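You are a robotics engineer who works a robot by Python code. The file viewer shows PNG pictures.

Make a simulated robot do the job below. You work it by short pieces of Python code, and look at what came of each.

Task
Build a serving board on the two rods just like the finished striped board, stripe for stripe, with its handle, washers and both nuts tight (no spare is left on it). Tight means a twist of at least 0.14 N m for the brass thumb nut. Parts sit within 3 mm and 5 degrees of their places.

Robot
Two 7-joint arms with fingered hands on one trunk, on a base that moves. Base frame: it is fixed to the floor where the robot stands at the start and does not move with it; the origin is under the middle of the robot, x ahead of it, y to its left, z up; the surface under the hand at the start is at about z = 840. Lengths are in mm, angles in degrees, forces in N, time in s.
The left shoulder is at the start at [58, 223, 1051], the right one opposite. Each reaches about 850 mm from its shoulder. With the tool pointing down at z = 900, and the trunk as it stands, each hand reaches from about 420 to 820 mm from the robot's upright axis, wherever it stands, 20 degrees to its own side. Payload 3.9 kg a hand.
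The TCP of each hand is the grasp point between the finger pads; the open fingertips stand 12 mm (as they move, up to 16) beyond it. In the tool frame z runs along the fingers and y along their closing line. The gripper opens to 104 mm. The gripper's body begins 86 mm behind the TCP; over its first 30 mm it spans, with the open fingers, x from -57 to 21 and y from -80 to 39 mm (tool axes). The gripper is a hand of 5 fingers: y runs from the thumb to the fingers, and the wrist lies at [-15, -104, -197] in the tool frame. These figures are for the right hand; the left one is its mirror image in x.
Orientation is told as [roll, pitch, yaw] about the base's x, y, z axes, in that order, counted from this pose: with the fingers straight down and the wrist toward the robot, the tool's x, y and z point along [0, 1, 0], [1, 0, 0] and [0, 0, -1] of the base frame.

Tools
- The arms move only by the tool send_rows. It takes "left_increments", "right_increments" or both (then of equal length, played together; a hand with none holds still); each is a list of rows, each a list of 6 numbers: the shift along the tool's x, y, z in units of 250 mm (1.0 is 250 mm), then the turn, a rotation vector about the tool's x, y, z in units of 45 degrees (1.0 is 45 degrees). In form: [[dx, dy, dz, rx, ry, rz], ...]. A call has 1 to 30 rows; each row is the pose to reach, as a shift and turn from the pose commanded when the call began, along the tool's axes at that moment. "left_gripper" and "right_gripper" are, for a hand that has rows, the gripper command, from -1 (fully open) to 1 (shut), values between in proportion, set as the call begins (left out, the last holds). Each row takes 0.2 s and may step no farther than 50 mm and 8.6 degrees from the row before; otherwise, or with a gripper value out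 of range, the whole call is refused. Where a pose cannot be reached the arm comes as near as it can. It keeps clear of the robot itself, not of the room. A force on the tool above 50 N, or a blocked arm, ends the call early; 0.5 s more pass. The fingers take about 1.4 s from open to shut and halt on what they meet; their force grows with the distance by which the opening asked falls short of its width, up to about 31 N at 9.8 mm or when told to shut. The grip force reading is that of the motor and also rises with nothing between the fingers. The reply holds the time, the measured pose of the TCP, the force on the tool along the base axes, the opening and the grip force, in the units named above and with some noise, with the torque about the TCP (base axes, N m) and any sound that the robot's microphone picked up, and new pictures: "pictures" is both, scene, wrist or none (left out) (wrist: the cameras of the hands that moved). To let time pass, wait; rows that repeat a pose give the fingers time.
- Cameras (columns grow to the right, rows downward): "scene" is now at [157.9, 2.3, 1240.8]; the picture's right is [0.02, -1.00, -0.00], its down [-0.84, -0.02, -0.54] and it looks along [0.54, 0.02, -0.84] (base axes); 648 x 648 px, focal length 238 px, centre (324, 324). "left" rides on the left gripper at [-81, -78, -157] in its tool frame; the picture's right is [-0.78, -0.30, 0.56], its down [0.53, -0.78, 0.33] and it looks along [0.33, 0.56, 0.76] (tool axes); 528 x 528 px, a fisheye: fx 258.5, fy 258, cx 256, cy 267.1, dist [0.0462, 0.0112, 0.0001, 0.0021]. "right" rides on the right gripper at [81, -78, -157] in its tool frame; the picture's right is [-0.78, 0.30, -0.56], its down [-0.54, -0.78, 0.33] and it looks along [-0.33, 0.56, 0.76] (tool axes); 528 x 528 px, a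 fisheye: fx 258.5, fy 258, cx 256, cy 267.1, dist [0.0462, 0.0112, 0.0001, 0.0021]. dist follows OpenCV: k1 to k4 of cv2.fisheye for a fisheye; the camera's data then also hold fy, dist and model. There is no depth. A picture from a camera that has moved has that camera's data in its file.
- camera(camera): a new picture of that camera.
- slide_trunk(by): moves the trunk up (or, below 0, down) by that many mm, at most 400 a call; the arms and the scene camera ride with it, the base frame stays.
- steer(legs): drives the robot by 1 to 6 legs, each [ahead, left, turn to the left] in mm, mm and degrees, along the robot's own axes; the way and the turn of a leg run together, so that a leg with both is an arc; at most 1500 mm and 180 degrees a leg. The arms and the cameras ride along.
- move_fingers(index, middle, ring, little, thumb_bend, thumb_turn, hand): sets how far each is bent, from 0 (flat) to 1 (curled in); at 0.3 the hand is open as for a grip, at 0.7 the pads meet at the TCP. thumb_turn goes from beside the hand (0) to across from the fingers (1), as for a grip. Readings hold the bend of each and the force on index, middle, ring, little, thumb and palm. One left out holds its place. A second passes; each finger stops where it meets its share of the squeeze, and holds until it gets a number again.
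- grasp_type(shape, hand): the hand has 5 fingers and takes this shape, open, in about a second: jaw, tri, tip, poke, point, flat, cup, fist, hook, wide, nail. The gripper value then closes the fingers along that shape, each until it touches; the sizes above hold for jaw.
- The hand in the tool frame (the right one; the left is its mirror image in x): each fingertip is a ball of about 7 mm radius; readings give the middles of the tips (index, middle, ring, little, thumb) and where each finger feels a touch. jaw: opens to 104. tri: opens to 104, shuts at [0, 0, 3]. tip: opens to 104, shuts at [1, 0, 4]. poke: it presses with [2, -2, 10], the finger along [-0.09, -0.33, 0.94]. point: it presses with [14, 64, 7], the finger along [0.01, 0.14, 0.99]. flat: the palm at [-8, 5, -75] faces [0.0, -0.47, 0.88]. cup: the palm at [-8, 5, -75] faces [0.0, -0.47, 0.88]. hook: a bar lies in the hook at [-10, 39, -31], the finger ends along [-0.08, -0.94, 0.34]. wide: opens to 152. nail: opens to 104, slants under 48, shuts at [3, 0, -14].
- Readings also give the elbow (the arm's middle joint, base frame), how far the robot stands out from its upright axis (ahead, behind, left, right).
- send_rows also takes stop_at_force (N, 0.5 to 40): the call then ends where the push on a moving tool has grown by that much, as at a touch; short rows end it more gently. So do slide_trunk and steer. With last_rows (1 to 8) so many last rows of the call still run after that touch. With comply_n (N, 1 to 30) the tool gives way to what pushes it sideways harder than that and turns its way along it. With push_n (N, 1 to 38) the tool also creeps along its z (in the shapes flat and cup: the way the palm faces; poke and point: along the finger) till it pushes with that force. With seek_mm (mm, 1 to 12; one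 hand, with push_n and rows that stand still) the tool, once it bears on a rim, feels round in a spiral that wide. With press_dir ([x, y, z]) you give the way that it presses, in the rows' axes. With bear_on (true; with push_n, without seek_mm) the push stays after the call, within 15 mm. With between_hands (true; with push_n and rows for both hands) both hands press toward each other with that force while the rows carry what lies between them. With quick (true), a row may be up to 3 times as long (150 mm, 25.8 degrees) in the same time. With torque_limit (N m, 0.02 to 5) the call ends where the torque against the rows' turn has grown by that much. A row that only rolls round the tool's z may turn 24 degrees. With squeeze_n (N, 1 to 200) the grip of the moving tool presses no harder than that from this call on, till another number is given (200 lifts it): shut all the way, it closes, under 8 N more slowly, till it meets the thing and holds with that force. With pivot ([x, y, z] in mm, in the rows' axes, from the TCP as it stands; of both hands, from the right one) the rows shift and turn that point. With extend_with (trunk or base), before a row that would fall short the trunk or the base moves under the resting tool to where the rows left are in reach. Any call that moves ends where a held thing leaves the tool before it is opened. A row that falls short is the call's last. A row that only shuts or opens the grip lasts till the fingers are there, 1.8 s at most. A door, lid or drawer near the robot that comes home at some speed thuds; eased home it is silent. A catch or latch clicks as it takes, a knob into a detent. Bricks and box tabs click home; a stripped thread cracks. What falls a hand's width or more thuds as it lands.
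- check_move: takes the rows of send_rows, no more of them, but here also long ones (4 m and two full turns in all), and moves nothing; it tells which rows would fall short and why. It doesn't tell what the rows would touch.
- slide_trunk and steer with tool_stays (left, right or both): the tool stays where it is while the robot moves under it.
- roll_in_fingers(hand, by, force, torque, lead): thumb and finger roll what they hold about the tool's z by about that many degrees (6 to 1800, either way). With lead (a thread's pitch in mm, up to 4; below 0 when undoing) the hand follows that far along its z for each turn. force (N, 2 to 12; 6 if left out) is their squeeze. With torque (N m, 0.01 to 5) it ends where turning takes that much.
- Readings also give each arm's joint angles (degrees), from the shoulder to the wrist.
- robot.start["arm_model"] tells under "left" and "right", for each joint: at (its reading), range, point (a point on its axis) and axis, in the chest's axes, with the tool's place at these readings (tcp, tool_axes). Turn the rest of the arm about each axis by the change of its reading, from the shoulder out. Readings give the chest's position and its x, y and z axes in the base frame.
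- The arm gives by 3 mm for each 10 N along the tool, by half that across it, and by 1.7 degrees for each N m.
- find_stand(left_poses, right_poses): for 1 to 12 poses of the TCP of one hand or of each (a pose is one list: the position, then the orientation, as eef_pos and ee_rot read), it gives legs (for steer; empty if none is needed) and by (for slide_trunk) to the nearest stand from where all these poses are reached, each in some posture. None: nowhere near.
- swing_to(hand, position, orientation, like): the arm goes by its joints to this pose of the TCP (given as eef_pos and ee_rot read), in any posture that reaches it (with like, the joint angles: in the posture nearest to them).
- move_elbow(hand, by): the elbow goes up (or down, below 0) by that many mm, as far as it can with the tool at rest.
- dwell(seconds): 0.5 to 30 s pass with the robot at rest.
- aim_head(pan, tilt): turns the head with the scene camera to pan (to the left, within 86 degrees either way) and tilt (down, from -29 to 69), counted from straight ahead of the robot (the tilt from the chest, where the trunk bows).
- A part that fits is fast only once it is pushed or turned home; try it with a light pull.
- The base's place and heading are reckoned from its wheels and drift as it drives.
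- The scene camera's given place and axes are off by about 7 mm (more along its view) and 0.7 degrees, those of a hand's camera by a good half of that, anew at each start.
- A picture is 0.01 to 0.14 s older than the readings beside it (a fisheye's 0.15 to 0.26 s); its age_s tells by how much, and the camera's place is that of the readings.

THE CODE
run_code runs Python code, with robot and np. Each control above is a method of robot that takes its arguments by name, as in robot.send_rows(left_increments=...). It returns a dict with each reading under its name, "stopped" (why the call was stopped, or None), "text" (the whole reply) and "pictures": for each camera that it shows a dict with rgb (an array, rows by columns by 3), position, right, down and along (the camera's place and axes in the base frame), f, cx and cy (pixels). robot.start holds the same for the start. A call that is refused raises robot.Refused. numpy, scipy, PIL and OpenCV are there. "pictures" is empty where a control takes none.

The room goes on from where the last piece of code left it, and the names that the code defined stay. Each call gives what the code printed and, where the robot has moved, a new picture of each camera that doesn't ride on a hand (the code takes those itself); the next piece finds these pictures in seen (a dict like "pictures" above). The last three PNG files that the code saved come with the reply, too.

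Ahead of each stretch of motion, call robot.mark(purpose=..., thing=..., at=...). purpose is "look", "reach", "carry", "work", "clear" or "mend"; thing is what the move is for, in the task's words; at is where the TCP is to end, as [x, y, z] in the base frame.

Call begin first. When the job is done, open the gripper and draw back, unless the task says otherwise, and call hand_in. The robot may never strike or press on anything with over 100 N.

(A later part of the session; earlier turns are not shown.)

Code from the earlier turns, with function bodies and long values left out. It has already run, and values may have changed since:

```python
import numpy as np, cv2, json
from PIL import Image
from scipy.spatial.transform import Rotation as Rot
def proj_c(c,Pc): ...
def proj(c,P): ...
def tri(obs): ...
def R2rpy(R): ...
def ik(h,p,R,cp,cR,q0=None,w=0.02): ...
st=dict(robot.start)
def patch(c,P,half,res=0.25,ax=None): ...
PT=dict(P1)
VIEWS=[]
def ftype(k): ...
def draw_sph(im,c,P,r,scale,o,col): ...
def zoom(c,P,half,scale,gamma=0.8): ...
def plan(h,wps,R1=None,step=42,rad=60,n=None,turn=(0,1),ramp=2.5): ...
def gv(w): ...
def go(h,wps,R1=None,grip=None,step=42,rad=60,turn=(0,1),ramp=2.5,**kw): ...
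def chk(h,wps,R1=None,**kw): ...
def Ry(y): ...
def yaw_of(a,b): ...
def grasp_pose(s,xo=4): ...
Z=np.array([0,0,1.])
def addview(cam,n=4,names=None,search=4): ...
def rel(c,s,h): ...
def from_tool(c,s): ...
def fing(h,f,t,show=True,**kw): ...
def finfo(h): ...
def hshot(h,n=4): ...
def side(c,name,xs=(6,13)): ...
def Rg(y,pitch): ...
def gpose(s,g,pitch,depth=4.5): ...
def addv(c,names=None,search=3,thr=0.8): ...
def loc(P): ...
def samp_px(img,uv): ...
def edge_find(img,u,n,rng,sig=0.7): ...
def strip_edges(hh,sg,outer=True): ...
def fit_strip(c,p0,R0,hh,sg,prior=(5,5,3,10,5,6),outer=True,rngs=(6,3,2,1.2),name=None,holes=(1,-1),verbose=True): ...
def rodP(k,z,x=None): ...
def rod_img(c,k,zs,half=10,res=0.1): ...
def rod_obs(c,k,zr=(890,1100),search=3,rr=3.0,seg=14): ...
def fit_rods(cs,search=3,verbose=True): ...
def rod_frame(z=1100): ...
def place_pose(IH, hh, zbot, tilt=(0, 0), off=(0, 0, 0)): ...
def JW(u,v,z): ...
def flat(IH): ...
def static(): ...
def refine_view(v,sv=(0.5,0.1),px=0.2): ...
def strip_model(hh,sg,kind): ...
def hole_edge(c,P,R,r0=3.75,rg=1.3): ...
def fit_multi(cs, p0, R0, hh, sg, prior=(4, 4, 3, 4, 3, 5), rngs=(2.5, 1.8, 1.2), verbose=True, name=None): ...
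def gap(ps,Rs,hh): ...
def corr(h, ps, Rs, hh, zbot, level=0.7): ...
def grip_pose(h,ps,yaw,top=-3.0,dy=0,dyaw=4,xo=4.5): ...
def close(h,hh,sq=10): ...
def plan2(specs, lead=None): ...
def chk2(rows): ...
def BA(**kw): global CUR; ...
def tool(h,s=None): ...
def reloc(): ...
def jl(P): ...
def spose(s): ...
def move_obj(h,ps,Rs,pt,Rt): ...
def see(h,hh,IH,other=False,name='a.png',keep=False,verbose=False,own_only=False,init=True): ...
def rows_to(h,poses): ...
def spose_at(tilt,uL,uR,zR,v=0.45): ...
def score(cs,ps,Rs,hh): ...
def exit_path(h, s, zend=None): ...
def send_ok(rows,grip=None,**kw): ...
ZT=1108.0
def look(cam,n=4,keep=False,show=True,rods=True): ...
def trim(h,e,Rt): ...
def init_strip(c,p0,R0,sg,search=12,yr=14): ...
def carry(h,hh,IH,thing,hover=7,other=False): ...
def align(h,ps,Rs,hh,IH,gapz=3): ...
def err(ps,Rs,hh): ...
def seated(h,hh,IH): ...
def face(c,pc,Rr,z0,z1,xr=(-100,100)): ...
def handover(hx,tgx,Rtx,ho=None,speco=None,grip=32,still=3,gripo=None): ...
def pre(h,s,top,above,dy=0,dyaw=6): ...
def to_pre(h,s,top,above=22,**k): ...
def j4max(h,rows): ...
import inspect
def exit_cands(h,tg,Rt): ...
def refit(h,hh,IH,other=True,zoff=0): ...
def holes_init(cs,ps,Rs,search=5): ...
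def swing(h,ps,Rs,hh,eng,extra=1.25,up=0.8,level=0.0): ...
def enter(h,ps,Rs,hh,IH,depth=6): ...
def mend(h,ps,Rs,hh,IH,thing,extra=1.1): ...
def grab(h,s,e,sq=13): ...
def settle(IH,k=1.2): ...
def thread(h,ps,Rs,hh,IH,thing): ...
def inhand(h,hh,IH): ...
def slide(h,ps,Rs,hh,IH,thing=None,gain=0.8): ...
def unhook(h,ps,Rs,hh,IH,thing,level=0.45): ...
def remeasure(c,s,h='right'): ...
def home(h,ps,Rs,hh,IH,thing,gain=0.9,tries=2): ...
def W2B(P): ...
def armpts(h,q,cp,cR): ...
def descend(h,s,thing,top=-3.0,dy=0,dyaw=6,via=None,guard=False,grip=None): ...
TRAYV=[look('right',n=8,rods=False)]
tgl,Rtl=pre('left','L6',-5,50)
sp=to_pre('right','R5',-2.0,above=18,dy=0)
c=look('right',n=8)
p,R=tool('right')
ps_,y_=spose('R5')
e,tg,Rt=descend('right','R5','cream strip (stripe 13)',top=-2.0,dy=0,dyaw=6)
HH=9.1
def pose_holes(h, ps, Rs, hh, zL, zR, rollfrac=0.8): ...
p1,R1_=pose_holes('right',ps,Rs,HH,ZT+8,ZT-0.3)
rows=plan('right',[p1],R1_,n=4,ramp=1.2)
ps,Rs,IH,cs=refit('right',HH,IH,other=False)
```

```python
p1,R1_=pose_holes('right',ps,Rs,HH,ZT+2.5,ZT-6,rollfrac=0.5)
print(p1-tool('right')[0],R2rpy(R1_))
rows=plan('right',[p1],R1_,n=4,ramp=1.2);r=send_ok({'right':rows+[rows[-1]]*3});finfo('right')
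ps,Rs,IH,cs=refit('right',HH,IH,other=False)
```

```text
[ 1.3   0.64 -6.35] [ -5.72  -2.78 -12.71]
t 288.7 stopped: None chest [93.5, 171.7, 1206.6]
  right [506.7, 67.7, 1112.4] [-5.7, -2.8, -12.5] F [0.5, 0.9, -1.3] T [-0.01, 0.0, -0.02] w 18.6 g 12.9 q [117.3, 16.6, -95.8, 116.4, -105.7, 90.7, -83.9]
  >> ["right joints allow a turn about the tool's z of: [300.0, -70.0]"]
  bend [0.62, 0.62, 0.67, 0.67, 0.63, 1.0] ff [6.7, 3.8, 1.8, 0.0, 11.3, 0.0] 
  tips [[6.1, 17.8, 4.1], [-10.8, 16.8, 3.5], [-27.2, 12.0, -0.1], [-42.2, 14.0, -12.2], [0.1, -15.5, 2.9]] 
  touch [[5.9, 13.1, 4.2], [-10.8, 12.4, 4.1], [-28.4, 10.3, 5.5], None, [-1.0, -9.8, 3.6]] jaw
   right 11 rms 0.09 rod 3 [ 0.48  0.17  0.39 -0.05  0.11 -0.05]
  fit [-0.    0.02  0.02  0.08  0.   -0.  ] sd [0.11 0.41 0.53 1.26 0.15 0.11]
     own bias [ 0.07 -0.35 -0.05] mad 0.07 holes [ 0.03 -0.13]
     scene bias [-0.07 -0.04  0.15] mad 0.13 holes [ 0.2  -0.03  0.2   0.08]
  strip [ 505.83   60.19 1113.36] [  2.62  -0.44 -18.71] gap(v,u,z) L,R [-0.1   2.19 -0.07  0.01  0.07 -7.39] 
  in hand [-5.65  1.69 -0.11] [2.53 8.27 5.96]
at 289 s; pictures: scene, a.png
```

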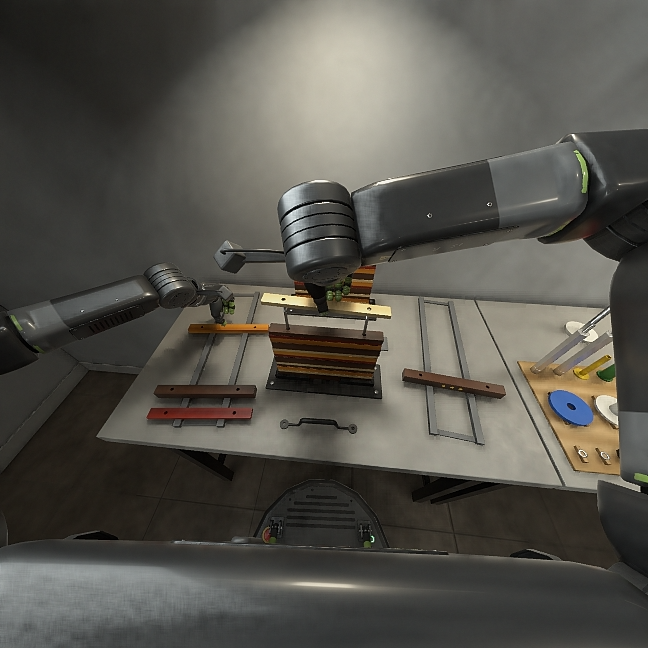

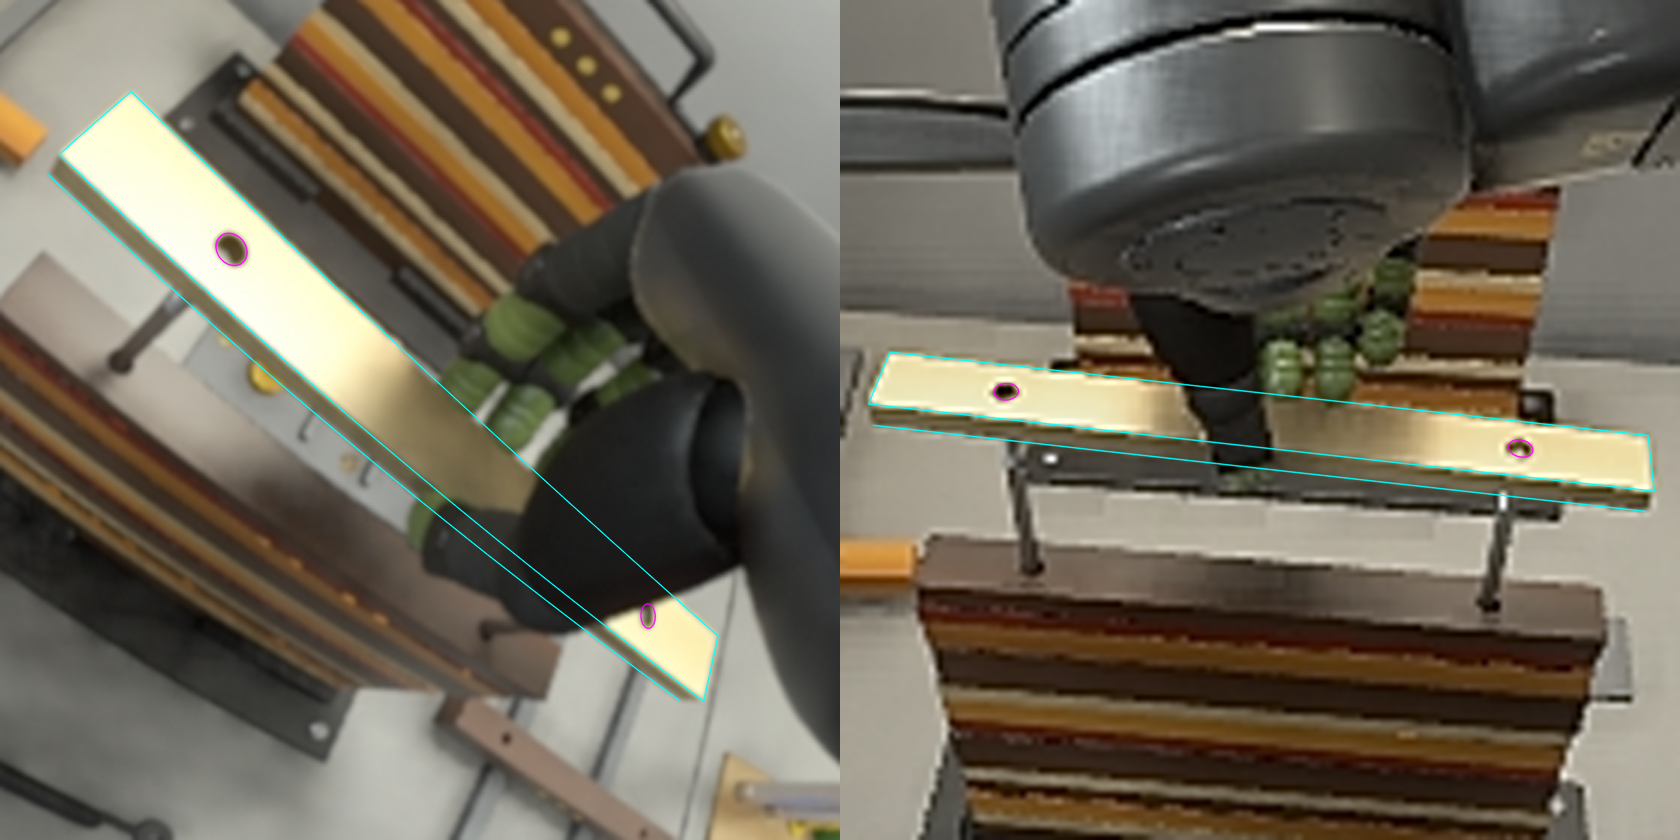

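```python
A=pose_holes('right',ps,Rs,HH,ZT+0.5,ZT-7.4,rollfrac=0.0);B=pose_holes('right',ps,Rs,HH,ZT-2.5,ZT-7.7,rollfrac=0.0);C=pose_holes('right',ps,Rs,HH,ZT-6,ZT-8,rollfrac=0.0)
rows=rows_to('right',[A,A,B,C,C,C,C]);r=send_ok({'right':rows});finfo('right')
ps,Rs,IH,cs=refit('right',HH,IH,other=False)
```

```text
t 290.2 stopped: None chest [93.5, 171.7, 1206.6]
  right [505.2, 66.7, 1108.8] [-7.7, -2.6, -11.9] F [0.1, 0.0, -1.3] T [0.01, 0.01, 0.01] w 18.9 g 13.3 q [117.5, 15.6, -96.3, 116.1, -105.4, 91.4, -84.8]
  >> ["right joints allow a turn about the tool's z of: [300.0, -70.0]"]
  bend [0.62, 0.63, 0.68, 0.67, 0.63, 1.0] ff [6.3, 4.8, 1.8, 0.0, 11.7, 0.0] 
  tips [[6.1, 17.8, 4.1], [-10.6, 16.0, 3.9], [-27.7, 11.6, -0.5], [-42.2, 14.0, -12.2], [0.3, -17.4, 3.7]] 
  touch [[6.0, 13.1, 3.2], [-9.4, 12.0, 2.6], [-26.6, 10.2, 5.4], None, [-1.0, -12.2, 3.1]] jaw
   right 10 rms 0.12 rod 2 [ 0.23  0.07 -0.69  0.04  0.03  0.  ]
  fit [ 0.01 -0.02 -0.02 -0.11 -0.    0.  ] sd [0.13 0.35 0.46 1.29 0.17 0.12]
     own bias [ 0.05 -0.24  0.01] mad 0.07 holes [ 0.66 -0.06]
     scene bias [-0.09 -0.16  0.  ] mad 0.14 holes [ 0.01  0.11 -0.02 -0.01]
  strip [ 503.75   60.49 1110.77] [  1.22  -1.57 -18.01] gap(v,u,z) L,R [-0.61 -0.7  -4.62 -0.64 -0.84 -8.03] 
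  in hand [-5.65  1.25 -0.47] [1.41 8.71 5.89]
at 290 s; pictures: scene, a.png
```

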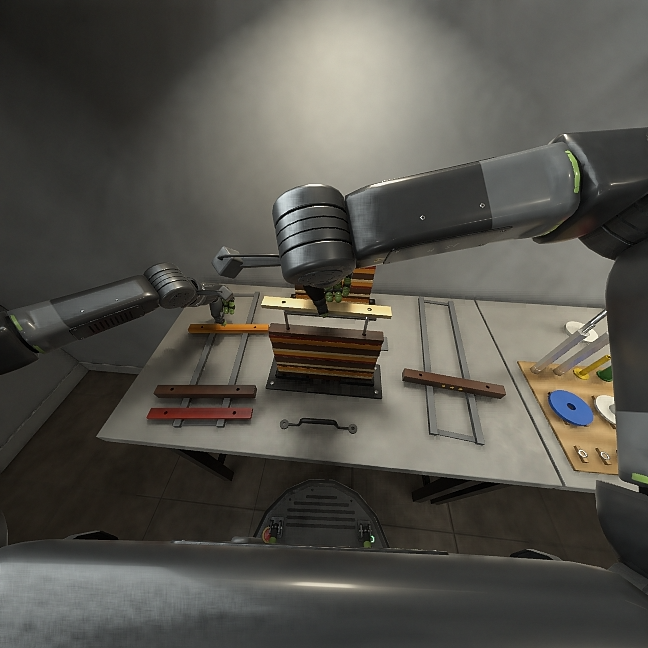

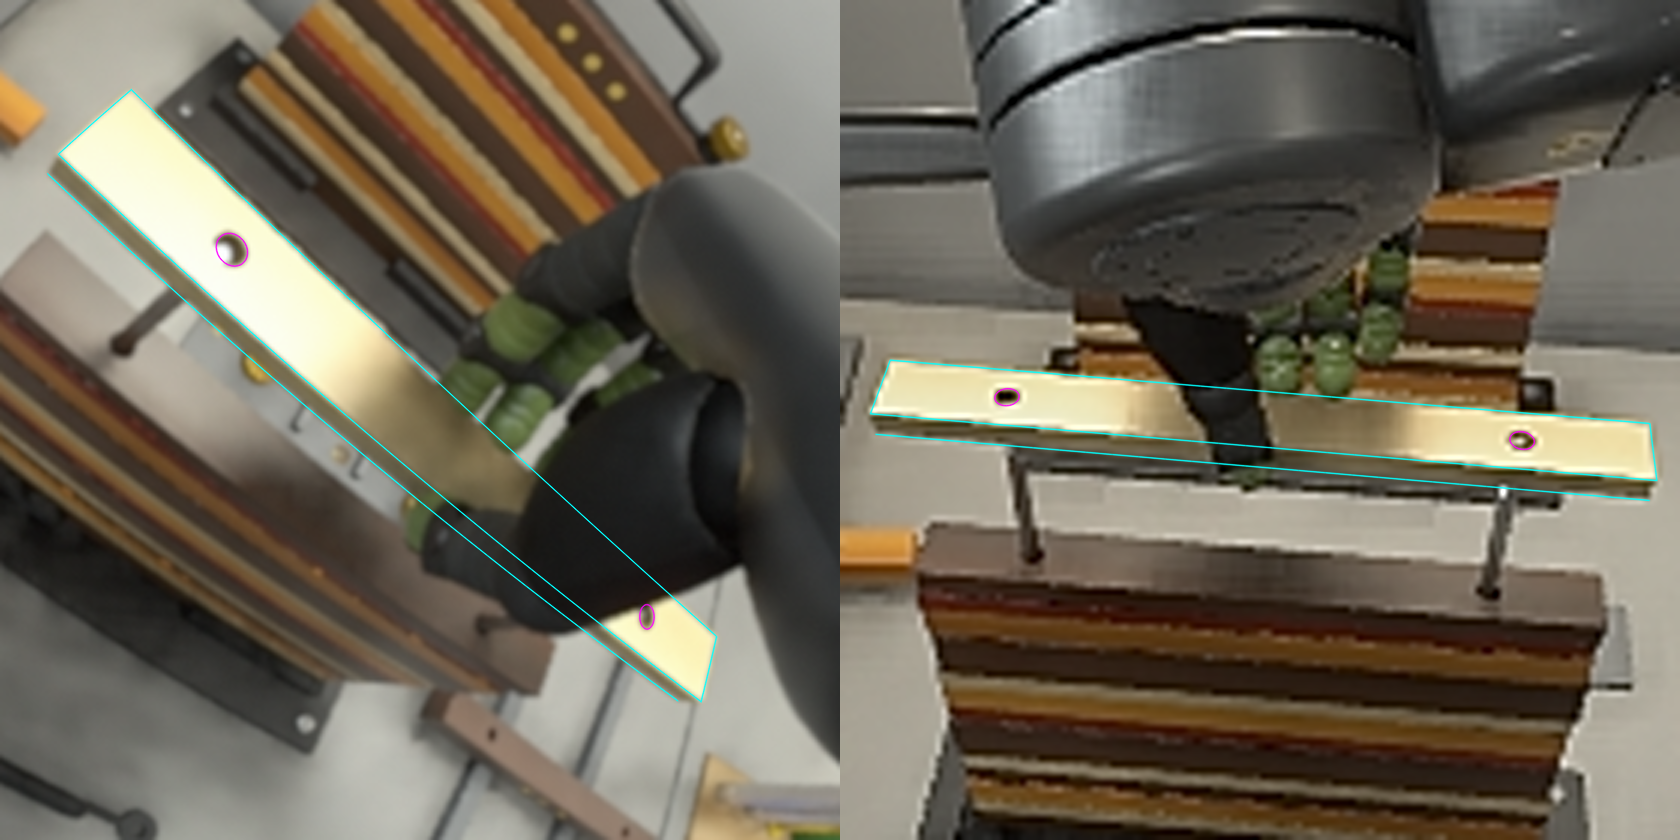

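```python
res,ps,Rs,IH=home('right',ps,Rs,HH,IH,'cream strip (stripe 13)',gain=0.8)
```

```text
inhand shift [0.32 0.17 0.52] turn [ 0.58 -0.33  0.21]
t 293.8 stopped: stopped in row 5 (right hand): the force on the tool changed by as much as was asked; the commanded pose now lies on the row's line, as far along as the tool got chest [94.5, 171.9, 1205.8]
  right [507.7, 68.2, 1043.4] [-9.0, -1.9, -11.8] F [0.1, 0.0, 1.4] T [-0.03, 0.01, -0.02] w 18.9 g 13.1 q [112.4, 13.0, -103.3, 117.4, -112.3, 88.8, -79.5]
  >> ["right joints allow a turn about the tool's z of: [300.0, -70.0]", "stopped in row 5 (right hand): the force on the tool changed by as much as was asked; the commanded pose now lies on the row's line, as far along as the tool got"]
   right 9 rms 0.07 rod 0 [ 0.45  1.71 -0.18  0.05  0.02  0.1 ]
  seated top 1044.5 expected 1044.4 [ -0.02  -0.35 -18.03] TCP z 1043.4 in hand [-5.46  1.08 -0.27]
  bend [0.62, 0.63, 0.67, 0.67, 0.63, 1.0] ff [6.6, 4.9, 3.2, 0.0, 11.4, 0.1] 
  tips [[5.8, 17.8, 4.4], [-10.6, 16.0, 3.9], [-27.7, 11.6, -0.5], [-42.2, 14.0, -12.2], [0.3, -17.4, 3.7]] 
  touch [[5.4, 13.0, 2.9], [-10.3, 10.3, 2.8], [-26.5, 10.6, 6.7], None, [-1.1, -11.9, 3.8]] jaw
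at 294 s; pictures: scene, a.png
```

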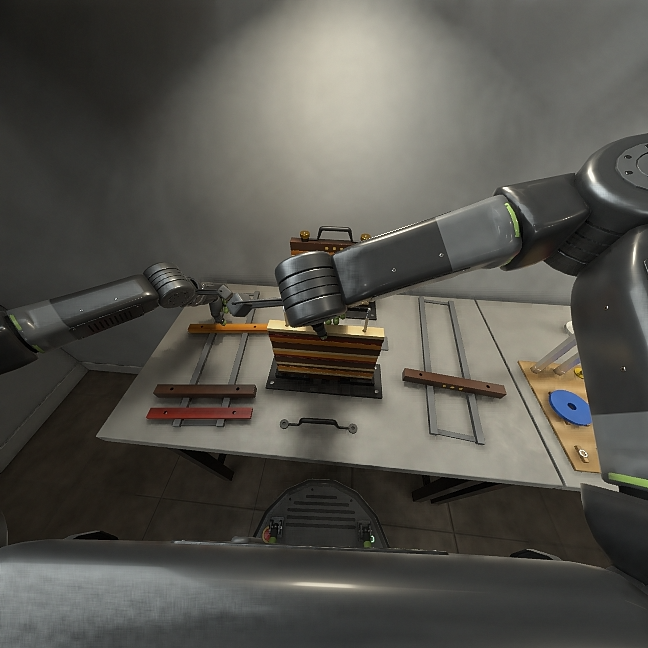

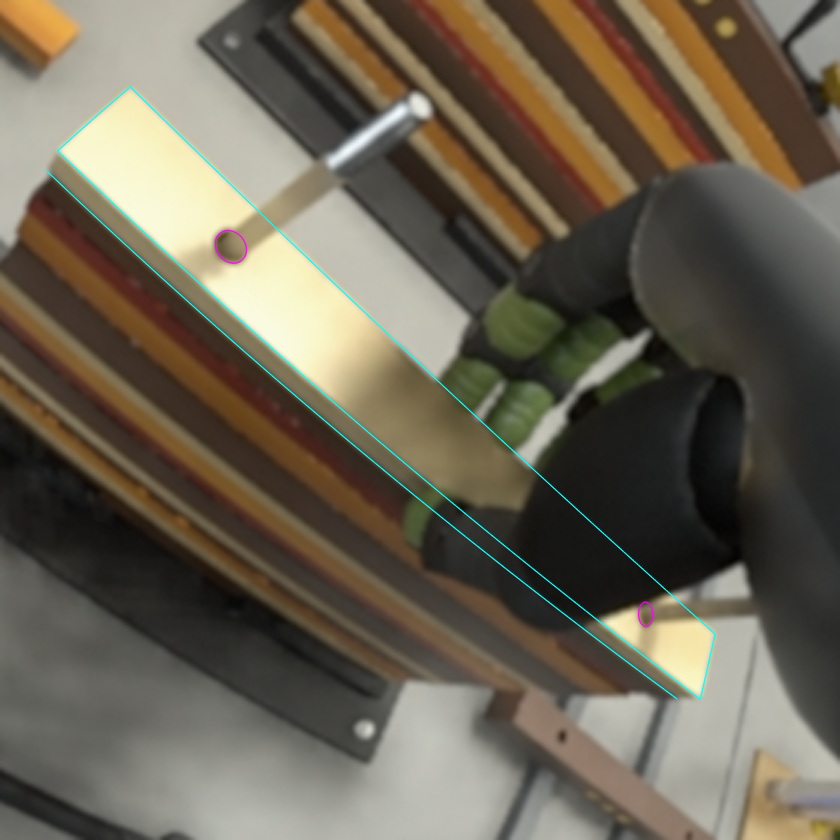

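```python
STACK=1044.5
tgr,Rtr=pre('right','R3',-7,45)
robot.mark(purpose='clear',thing='cream strip (stripe 13)',at=tgr.round(1).tolist())
sp=to_pre('left','L6',-5,above=20,dy=0)
r=handover('right',tgr,Rtr,'left',sp,grip=32)
c=look('left',n=8);TRAYV.append(c);p,R=tool('left');ps_,y_=spose('L6');print(R.T@(ps_-p),R2rpy(R),y_)
a=remeasure(c,'L6','left')
e,tg,Rt=descend('left','L6','orange strip (stripe 14)',top=-5.3,dy=0,dyaw=6)
if not st['stopped'] and np.linalg.norm(e[:2])<2.6 and abs(e[2])<1.8: ps,Rs,IH=grab('left','L6',e,sq=14)
```

```text
exit path 0 20
t 299.6 stopped: None chest [92.5, 169.7, 1208.0]
  right [409.0, -240.0, 918.9] [0.2, -0.3, -18.2] F [-0.6, 0.4, -0.9] T [0.0, 0.01, 0.02] w 31.1 g 0.1 q [91.2, 81.4, -110.7, 131.3, -140.3, 57.1, -108.9]
  left [719.7, 308.5, 883.9] [-0.2, 0.0, -18.2] F [0.3, 0.7, -0.2] T [0.03, 0.07, -0.01] w 31.4 g 0.0 q [73.5, 56.3, -88.0, 94.8, 52.2, -49.9, 47.9]
  >> ["left joints allow a turn about the tool's z of: [120.0, -150.0]", "right joints allow a turn about the tool's z of: [310.0, -30.0]"]
   left 1 rms 0.00 rod 0 [0. 0. 0. 0. 0. 0.]
[ 5.52 -0.74 15.51] [ -0.2   -0.   -18.36] -12.538091916915466
L6 moved [0.26 0.47 1.17] 0.0034486534195607987
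t 300.5 stopped: None chest [92.6, 169.7, 1208.0]
  left [720.8, 309.4, 864.0] [0.3, -0.4, -18.3] F [0.5, 0.3, -0.2] T [0.01, 0.02, 0.01] w 31.4 g 0.1 q [71.1, 55.4, -88.3, 93.3, 49.2, -47.9, 49.2]
  >> ["left joints allow a turn about the tool's z of: [110.0, -150.0]"]
  bend [0.58, 0.58, 0.58, 0.58, 0.58, 1.0] ff [0.1, 0.1, 0.0, 0.0, 0.0, 0.0] 
  tips [[-6.3, 23.5, 4.2], [11.1, 23.2, 4.0], [26.6, 22.3, -0.3], [42.0, 24.4, -11.4], [-0.3, -24.0, 3.4]] 
  touch None jaw
   left 2 rms 0.00 rod 0 [0. 0. 0. 0. 0. 0.]
  off target (x,y,z tool) [ 0.23  1.52 -0.93] [-0.4   0.3  -0.08]
t 302.2 stopped: None chest [92.5, 169.7, 1208.0]
  left [720.6, 309.6, 864.0] [0.4, -0.4, -18.3] F [0.2, -0.3, -0.6] T [-0.05, 0.0, 0.01] w 18.0 g 13.4 q [71.1, 55.4, -88.3, 93.3, 49.1, -47.9, 49.2]
  >> ["left joints allow a turn about the tool's z of: [110.0, -150.0]"]
  bend [0.62, 0.64, 0.66, 0.67, 0.63, 1.0] ff [8.6, 2.5, 2.3, 0.0, 13.7, 0.0] 
  tips [[-5.9, 17.2, 4.3], [11.5, 15.8, 2.9], [27.2, 12.6, -0.1], [42.2, 12.8, -11.6], [-0.7, -17.3, 2.8]] 
  touch [[-6.9, 13.7, 3.3], [11.1, 9.3, 2.9], [26.4, 8.1, -0.3], None, [-0.4, -12.6, 2.9]] jaw
   left 0 rms 0.00 rod 0 [0. 0. 0. 0. 0. 0.]
  strip [721.86 312.98 868.08] [ 0.14 -0.46 -9.34] gap(v,u,z) L,R [ 305.73  116.96 -254.72  307.46  140.85 -255.12] 
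  in hand [ 5.03  0.27 -4.04] [-0.02 -0.19 -9.13]
at 302 s; pictures: scene, a.png
```

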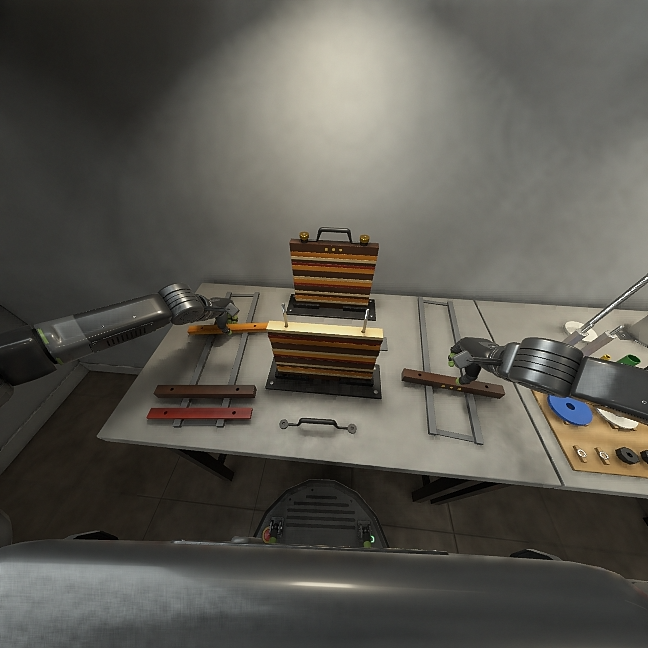

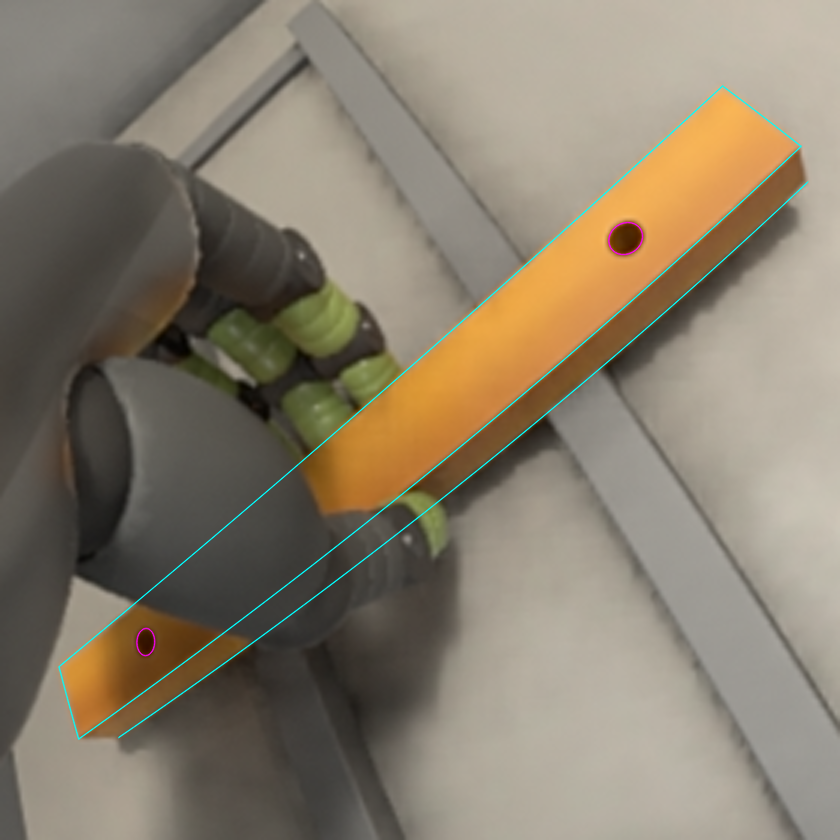

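```python
HH=15
ps,Rs,IH=carry('left',HH,settle(IH,0.8),'orange strip (stripe 14)')
ok=False
if gap(ps,Rs,HH)[:,2].min()>3 and err(ps,Rs,HH)<6: ps,Rs,IH,ok=thread('left',ps,Rs,HH,IH,'')
```

```text
t 307.0 stopped: None chest [92.7, 169.1, 1204.2]
  left [504.2, 60.1, 1127.2] [-0.5, 0.3, -26.4] F [0.9, 0.2, 0.0] T [0.03, -0.02, 0.01] w 17.5 g 13.8 q [104.1, 23.1, -79.6, 116.7, 71.2, -92.4, 80.5]
  >> ["left joints allow a turn about the tool's z of: [220.0, -130.0]"]
  bend [0.63, 0.64, 0.66, 0.67, 0.63, 1.0] ff [8.4, 2.0, 3.7, 0.0, 14.3, 0.0] 
  tips [[-5.7, 16.6, 4.3], [11.5, 15.8, 2.9], [27.0, 12.7, 1.5], [42.2, 12.8, -11.6], [-0.4, -17.8, 3.3]] 
  touch [[-7.0, 12.3, 4.1], [10.0, 10.2, 2.9], [27.6, 8.7, 1.7], None, [1.0, -12.6, 2.7]] jaw
   left 11 rms 0.10 rod 1 [ 0.49 -0.9  -0.63  0.14  0.02  0.03]
   scene 9 rms 0.16 rod 1 [ 0.04 -0.05  0.08  0.    0.01 -0.01]
  fit [-0.18  1.36  1.9  -1.64 -0.37  0.35] sd [0.12 0.17 0.28 0.94 0.14 0.09]
     own bias [-0.01 -0.01  0.  ] mad 0.13 holes [-0.   -0.18 -0.25 -0.04]
     scene bias [ 0.06 -0.23 -0.12] mad 0.16 holes [ 0.41 -0.06 -0.01  0.06]
  strip [ 505.67   62.5  1129.87] [ -1.07  -1.37 -19.17] gap(v,u,z) L,R [ 1.39  2.31  5.39  1.4  -1.23  8.37] 
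  in hand [ 5.27  0.45 -2.15] [-1.69 -0.45 -7.48]
   left 11 rms 0.13 rod 1 [ 0.26 -0.83 -0.23  0.01 -0.02 -0.01]
  strip [ 503.71   62.76 1125.86] [ -1.6   -1.25 -19.56] gap(v,u,z) L,R [ 0.87  0.89  0.63  0.94 -3.77  5.1 ] 
  in hand [ 5.34 -0.43 -2.79] [-2.29 -1.99 -5.57]
err 3.888161014617783
   left 11 rms 0.12 rod 2 [ 0.17 -0.17  0.2   0.01  0.   -0.04]
  strip [ 504.83   60.24 1126.12] [  0.05  -0.57 -17.03] gap(v,u,z) L,R [-0.68 -1.03  3.19 -0.73  1.48  3.05] 
  in hand [ 5.32 -0.3  -2.67] [-1.75 -1.66 -6.45]
err 1.6528194129252265
t 310.3 stopped: None chest [92.8, 169.0, 1204.4]
  left [504.0, 58.4, 1113.5] [1.5, 2.0, -24.3] F [-0.2, 0.2, -1.2] T [0.0, 0.01, 0.02] w 17.5 g 14.0 q [104.5, 20.8, -82.2, 115.4, 71.4, -93.8, 82.8]
  >> ["left joints allow a turn about the tool's z of: [220.0, -130.0]"]
   left 11 rms 0.10 rod 2 [ 1.03 -0.98 -0.42  0.04 -0.08 -0.  ]
  fit [ 0.   -0.   -0.    0.01 -0.    0.  ] sd [0.1  0.16 0.25 1.02 0.14 0.08]
     own bias [ 0.08 -0.27 -0.14] mad 0.08 holes [-0.01 -0.1   0.03 -0.06]
     scene bias [-0.06 -0.    0.1 ] mad 0.14 holes [-0.14 -0.19 -0.08 -0.23]
  strip [ 504.61   61.   1116.06] [  0.06  -0.23 -17.94] gap(v,u,z) L,R [-0.02 -0.28 -6.86 -0.08 -0.33 -7.02] 
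  in hand [ 5.17 -0.15 -2.25] [-2.07 -1.58 -6.54]
  ENTER ok dtilt 0.06
at 310 s; pictures: scene, a.png
```

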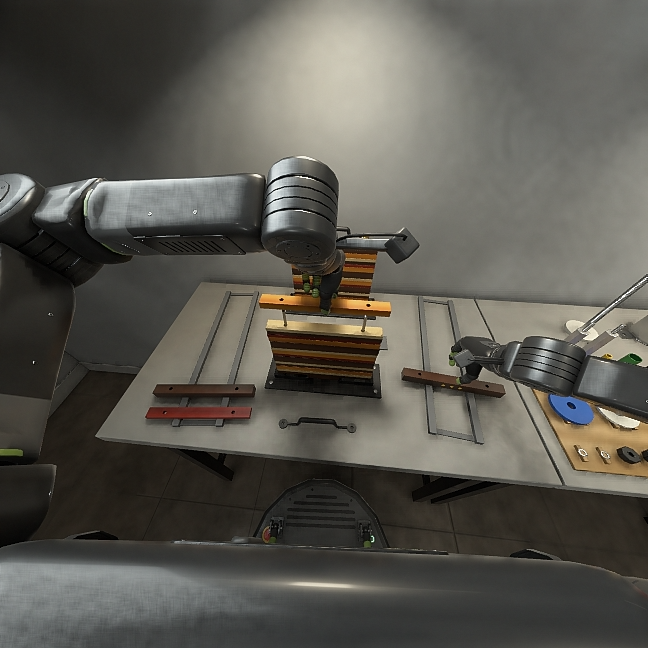

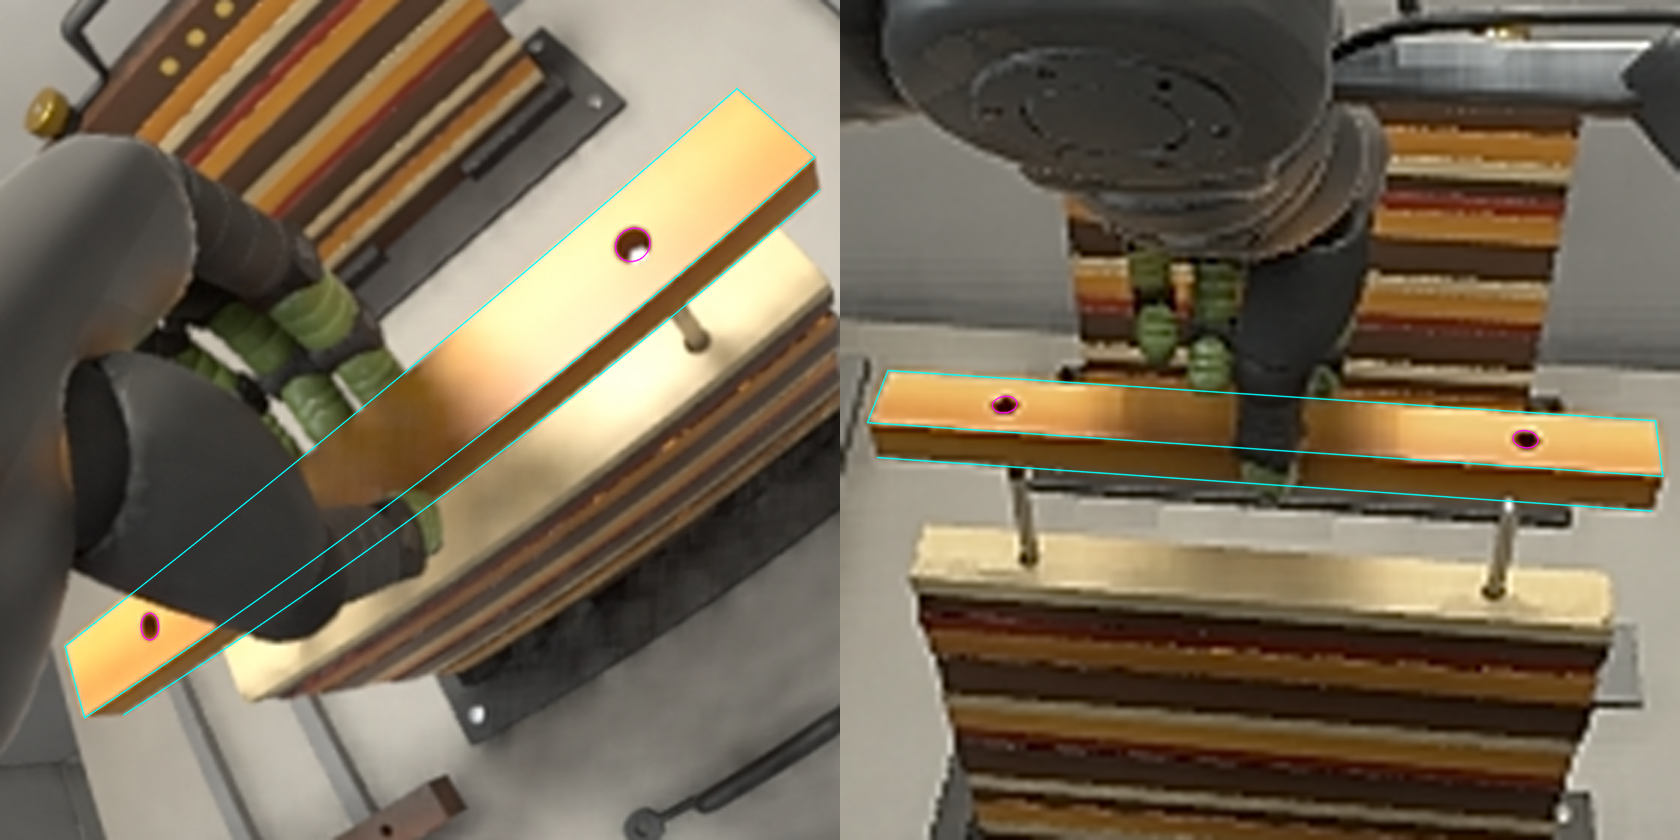

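```python
res,ps,Rs,IH=home('left',ps,Rs,HH,IH,'orange strip (stripe 14)',gain=0.8)
```

```text
inhand shift [-0.08  0.08 -0.15] turn [-0.1   0.1  -0.05]
t 314.1 stopped: stopped in row 5 (left hand): the force on the tool changed by as much as was asked; the commanded pose now lies on the row's line, as far along as the tool got chest [92.7, 169.0, 1204.4]
  left [503.9, 56.3, 1056.0] [1.6, 1.8, -24.5] F [0.2, 0.3, 0.9] T [-0.05, 0.01, -0.03] w 15.2 g 14.0 q [98.5, 21.1, -86.9, 118.1, 63.5, -91.1, 85.9]
  >> ["left joints allow a turn about the tool's z of: [230.0, -120.0]", "stopped in row 5 (left hand): the force on the tool changed by as much as was asked; the commanded pose now lies on the row's line, as far along as the tool got"]
   left 11 rms 0.11 rod 0 [-0.27 -0.43 -0.51  0.   -0.02 -0.13]
  seated top 1059.6 expected 1059.5 [ -0.39   0.73 -17.39] TCP z 1056.7 in hand [ 5.72 -0.41 -2.81]
  bend [0.62, 0.63, 0.66, 0.67, 0.64, 1.0] ff [8.7, 1.6, 3.7, 0.0, 13.7, 0.0] 
  tips [[-4.7, 17.3, 3.7], [11.8, 15.3, 4.6], [27.1, 13.2, -0.5], [42.2, 12.8, -11.6], [-0.1, -17.4, 2.7]] 
  touch [[-6.2, 12.5, 4.0], [10.9, 9.7, 3.6], [26.2, 7.6, 0.0], None, [0.0, -12.8, 2.5]] jaw
at 314 s; pictures: scene, a.png
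```

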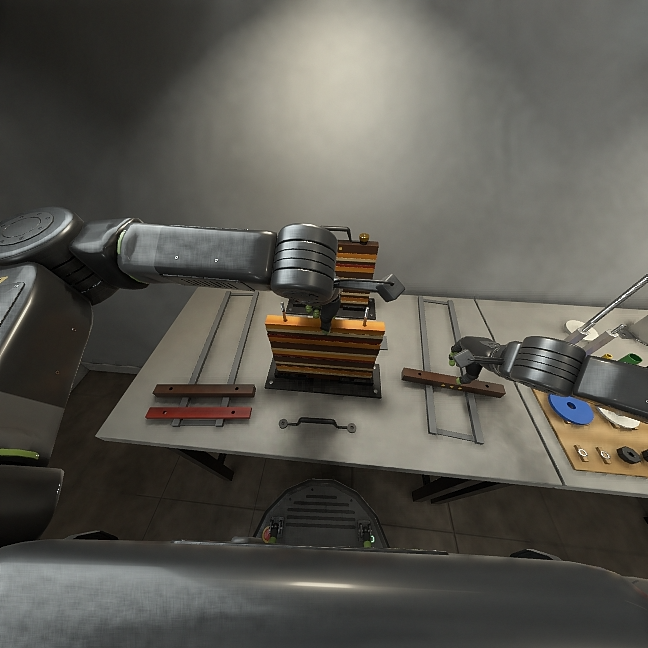

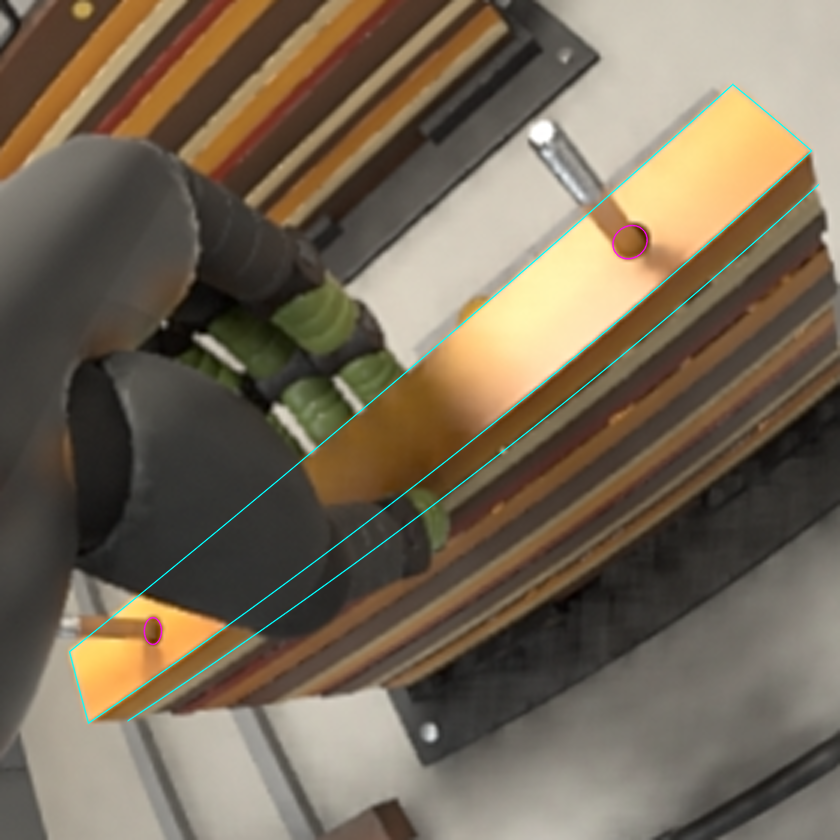

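```python
STACK=1059.6
cl=look('left',n=8,rods=False);cs_=look('scene',n=8,rods=False);cr_=look('right',n=8,rods=False)
H0=(PT['hL']+PT['hR'])/2+15*Z
print([proj(c,H0) for c in (cl,cs_,cr_)])
im1,o1=zoom(cs_,H0,50,9);im2,o2=zoom(cl,H0,90,5)
Image.fromarray(np.hstack([im1,im2])).save('a.png');print(o1,o2)
M0=JW(269,0,1105)
im1,o1=zoom(cr_,H0,100,4);Image.fromarray(np.clip(cr_['rgb'],0,255).astype(np.uint8)).save('b.png')
print(len(VIEWS),[ (v['c']['cam'],v['stand']) for v in VIEWS])
```

```text
left 11 rms 0.11 rod 0 [-0.27 -0.44 -0.52  0.   -0.02 -0.13]
   scene 9 rms 0.10 rod 0 [ 0.02 -0.07  0.12 -0.02  0.01 -0.02]
   right 6 rms 0.12 rod 0 [-0.02  0.17  0.22  0.1  -0.08 -0.03]
[array([[389.19, 424.41]]), array([[317.33, 423.32]]), array([[-166.77,  248.63]])]
[267 373] [299 334]
32 [('scene', 0), ('left', 0), ('right', 0), ('scene', 0), ('left', 0), ('right', 0), ('scene', 1), ('left', 1), ('right', 1), ('right', 1), ('scene', 1), ('left', 1), ('right', 1), ('right', 1), ('right', 1), ('scene', 1), ('left', 1), ('right', 1), ('scene', 1), ('right', 1), ('scene', 1), ('scene', 2), ('left', 2), ('right', 2), ('left', 2), ('scene', 2), ('scene', 2), ('left', 2), ('right', 2), ('scene', 2), ('left', 2), ('right', 2)]
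at 314 s; pictures: a.png, b.png
```

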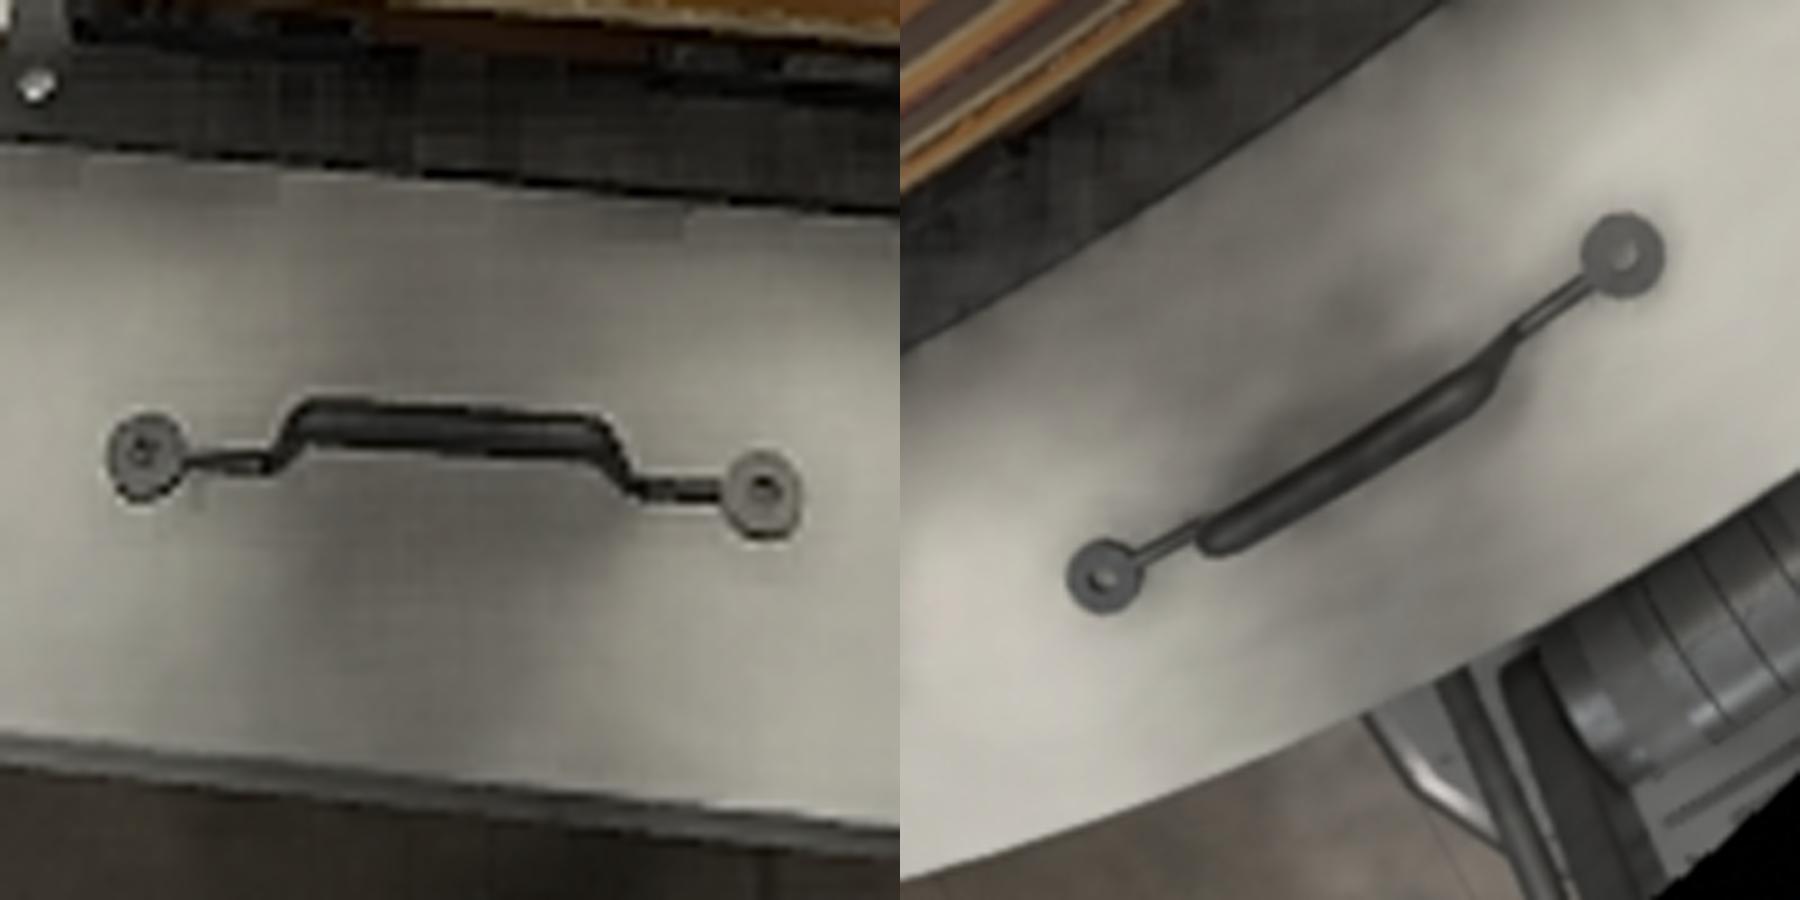

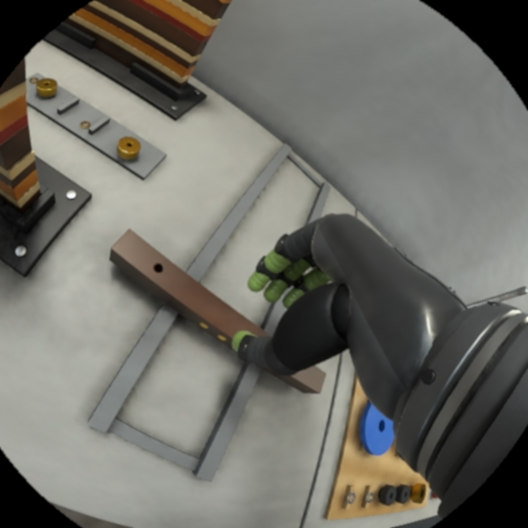

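```python
o1=np.array([267,373]);o2=np.array([299,334])
for n,a,b in (('eL',(147,455),(204,577)),('eR',(763,493),(722,255)),('bL',(315,422),(318,535)),('bR',(592,440),(575,388))):
    P=tri([(cs_,o1+np.array(a)/9),(cl,o2+np.array(b)/5)]);print(n,P,jl(P),proj(cs_,P)-(o1+np.array(a)/9))
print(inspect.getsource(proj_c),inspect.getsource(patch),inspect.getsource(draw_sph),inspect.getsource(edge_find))
```

```text
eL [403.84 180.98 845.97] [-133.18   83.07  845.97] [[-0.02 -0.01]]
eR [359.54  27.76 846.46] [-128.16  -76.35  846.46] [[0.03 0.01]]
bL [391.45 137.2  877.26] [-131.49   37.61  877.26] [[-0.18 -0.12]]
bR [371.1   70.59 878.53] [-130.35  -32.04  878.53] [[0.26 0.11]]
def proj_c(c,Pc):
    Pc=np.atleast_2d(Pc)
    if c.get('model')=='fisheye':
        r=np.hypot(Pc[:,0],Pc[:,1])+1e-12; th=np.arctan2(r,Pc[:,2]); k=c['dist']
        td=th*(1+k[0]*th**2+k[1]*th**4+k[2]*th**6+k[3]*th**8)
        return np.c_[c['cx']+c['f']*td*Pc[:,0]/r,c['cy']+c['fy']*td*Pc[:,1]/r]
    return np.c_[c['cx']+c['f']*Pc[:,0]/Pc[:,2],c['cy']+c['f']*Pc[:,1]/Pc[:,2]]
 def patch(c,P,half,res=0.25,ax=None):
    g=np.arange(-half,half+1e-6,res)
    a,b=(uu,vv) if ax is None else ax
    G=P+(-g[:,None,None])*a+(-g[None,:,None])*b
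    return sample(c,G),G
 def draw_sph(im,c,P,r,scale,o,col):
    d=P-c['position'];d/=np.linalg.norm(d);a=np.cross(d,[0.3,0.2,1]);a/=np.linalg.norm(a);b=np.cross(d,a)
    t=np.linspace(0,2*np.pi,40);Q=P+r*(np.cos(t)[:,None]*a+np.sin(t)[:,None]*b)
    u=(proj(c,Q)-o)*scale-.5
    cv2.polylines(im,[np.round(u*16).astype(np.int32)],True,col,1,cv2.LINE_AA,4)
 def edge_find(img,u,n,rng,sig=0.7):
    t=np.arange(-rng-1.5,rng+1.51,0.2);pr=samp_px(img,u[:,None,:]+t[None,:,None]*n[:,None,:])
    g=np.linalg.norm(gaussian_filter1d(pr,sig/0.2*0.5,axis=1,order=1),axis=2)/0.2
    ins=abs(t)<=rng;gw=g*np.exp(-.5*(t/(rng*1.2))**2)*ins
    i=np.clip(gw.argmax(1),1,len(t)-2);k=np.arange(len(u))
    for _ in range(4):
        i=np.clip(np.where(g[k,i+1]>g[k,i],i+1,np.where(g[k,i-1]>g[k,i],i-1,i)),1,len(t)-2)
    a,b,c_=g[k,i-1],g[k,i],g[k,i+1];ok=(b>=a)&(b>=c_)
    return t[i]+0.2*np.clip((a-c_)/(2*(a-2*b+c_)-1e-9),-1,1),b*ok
at 314 s; pictures: none, as the robot has not moved
```

```python
hy=yaw_of(PT['hL'],PT['hR']);print(hy)
HB=np.r_[((PT['hL']+PT['hR'])/2)[:2],878.0]
def hgrip(h,dyaw=5,zb=2.0,xo=4.5):
    sg=1 if h=='right' else -1;R=Ry(hy+sg*dyaw);return HB-R@[-sg*xo,0,zb],R
def jpath(h,rows,q=None):
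    cp=np.array(st['chest position']);cR=np.array(st['chest axes']).T;p0,R0=tool(h,st);q=np.array(st[h+'_joint angles']) if q is None else q;out=[]
    for r in rows:
        r=np.array(r);q,e=ik(h,p0+R0@r[:3]*250,R0@Rot.from_rotvec(np.radians(r[3:]*45)).as_matrix(),cp,cR,q);out.append(np.r_[q,e])
    return np.array(out)
tgh,Rh=hgrip('left');p,R=tool('left')
for vv_ in (-30,-50,-70):
    wps=[p+34*Z,JW(-62,-12,1094),JW(-100,vv_,1040),JW(-112,vv_*.7,965),tgh+45*Z]
    rows=plan('left',wps,Rh,rad=[18,30,45,35],turn=(.1,.8),step=34)
    J=jpath('left',rows);print(vv_,len(rows),J[:,3].round(0),J[-1].round(0),J[:,7].max().round(1),chk2({'left':rows})[:200])
```

```text
-16.144279947453857
-30 11 [117. 117. 122. 127. 130. 132. 134. 136. 137. 138. 139.] [  87.   14. -107.  139.   41. -100.  120.    0.] 0.0 every row is in reach
left fingertips at the last pose, as now bent (base frame): [[395.0, 90.0, 920.0], [400.0, 106.0, 920.0], [403.0, 121.0, 924.0], [408.0, 135.0, 936.0], [364.0, 107.0, 921.0]]
-50 11 [117. 117. 122. 127. 129. 130. 132. 134. 136. 138. 139.] [  88.   13. -108.  139.   42. -100.  121.    0.] 0.0 every row is in reach
left fingertips at the last pose, as now bent (base frame): [[395.0, 90.0, 920.0], [400.0, 106.0, 920.0], [403.0, 121.0, 924.0], [408.0, 135.0, 936.0], [364.0, 107.0, 921.0]]
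-70 11 [117. 118. 123. 127. 127. 127. 129. 132. 135. 138. 139.] [  88.   13. -109.  139.   42.  -99.  121.    0.] 0.0 every row is in reach
left fingertips at the last pose, as now bent (base frame): [[395.0, 90.0, 920.0], [400.0, 106.0, 920.0], [403.0, 121.0, 924.0], [408.0, 135.0, 936.0], [364.0, 107.0, 921.0]]
at 314 s; pictures: scene
```

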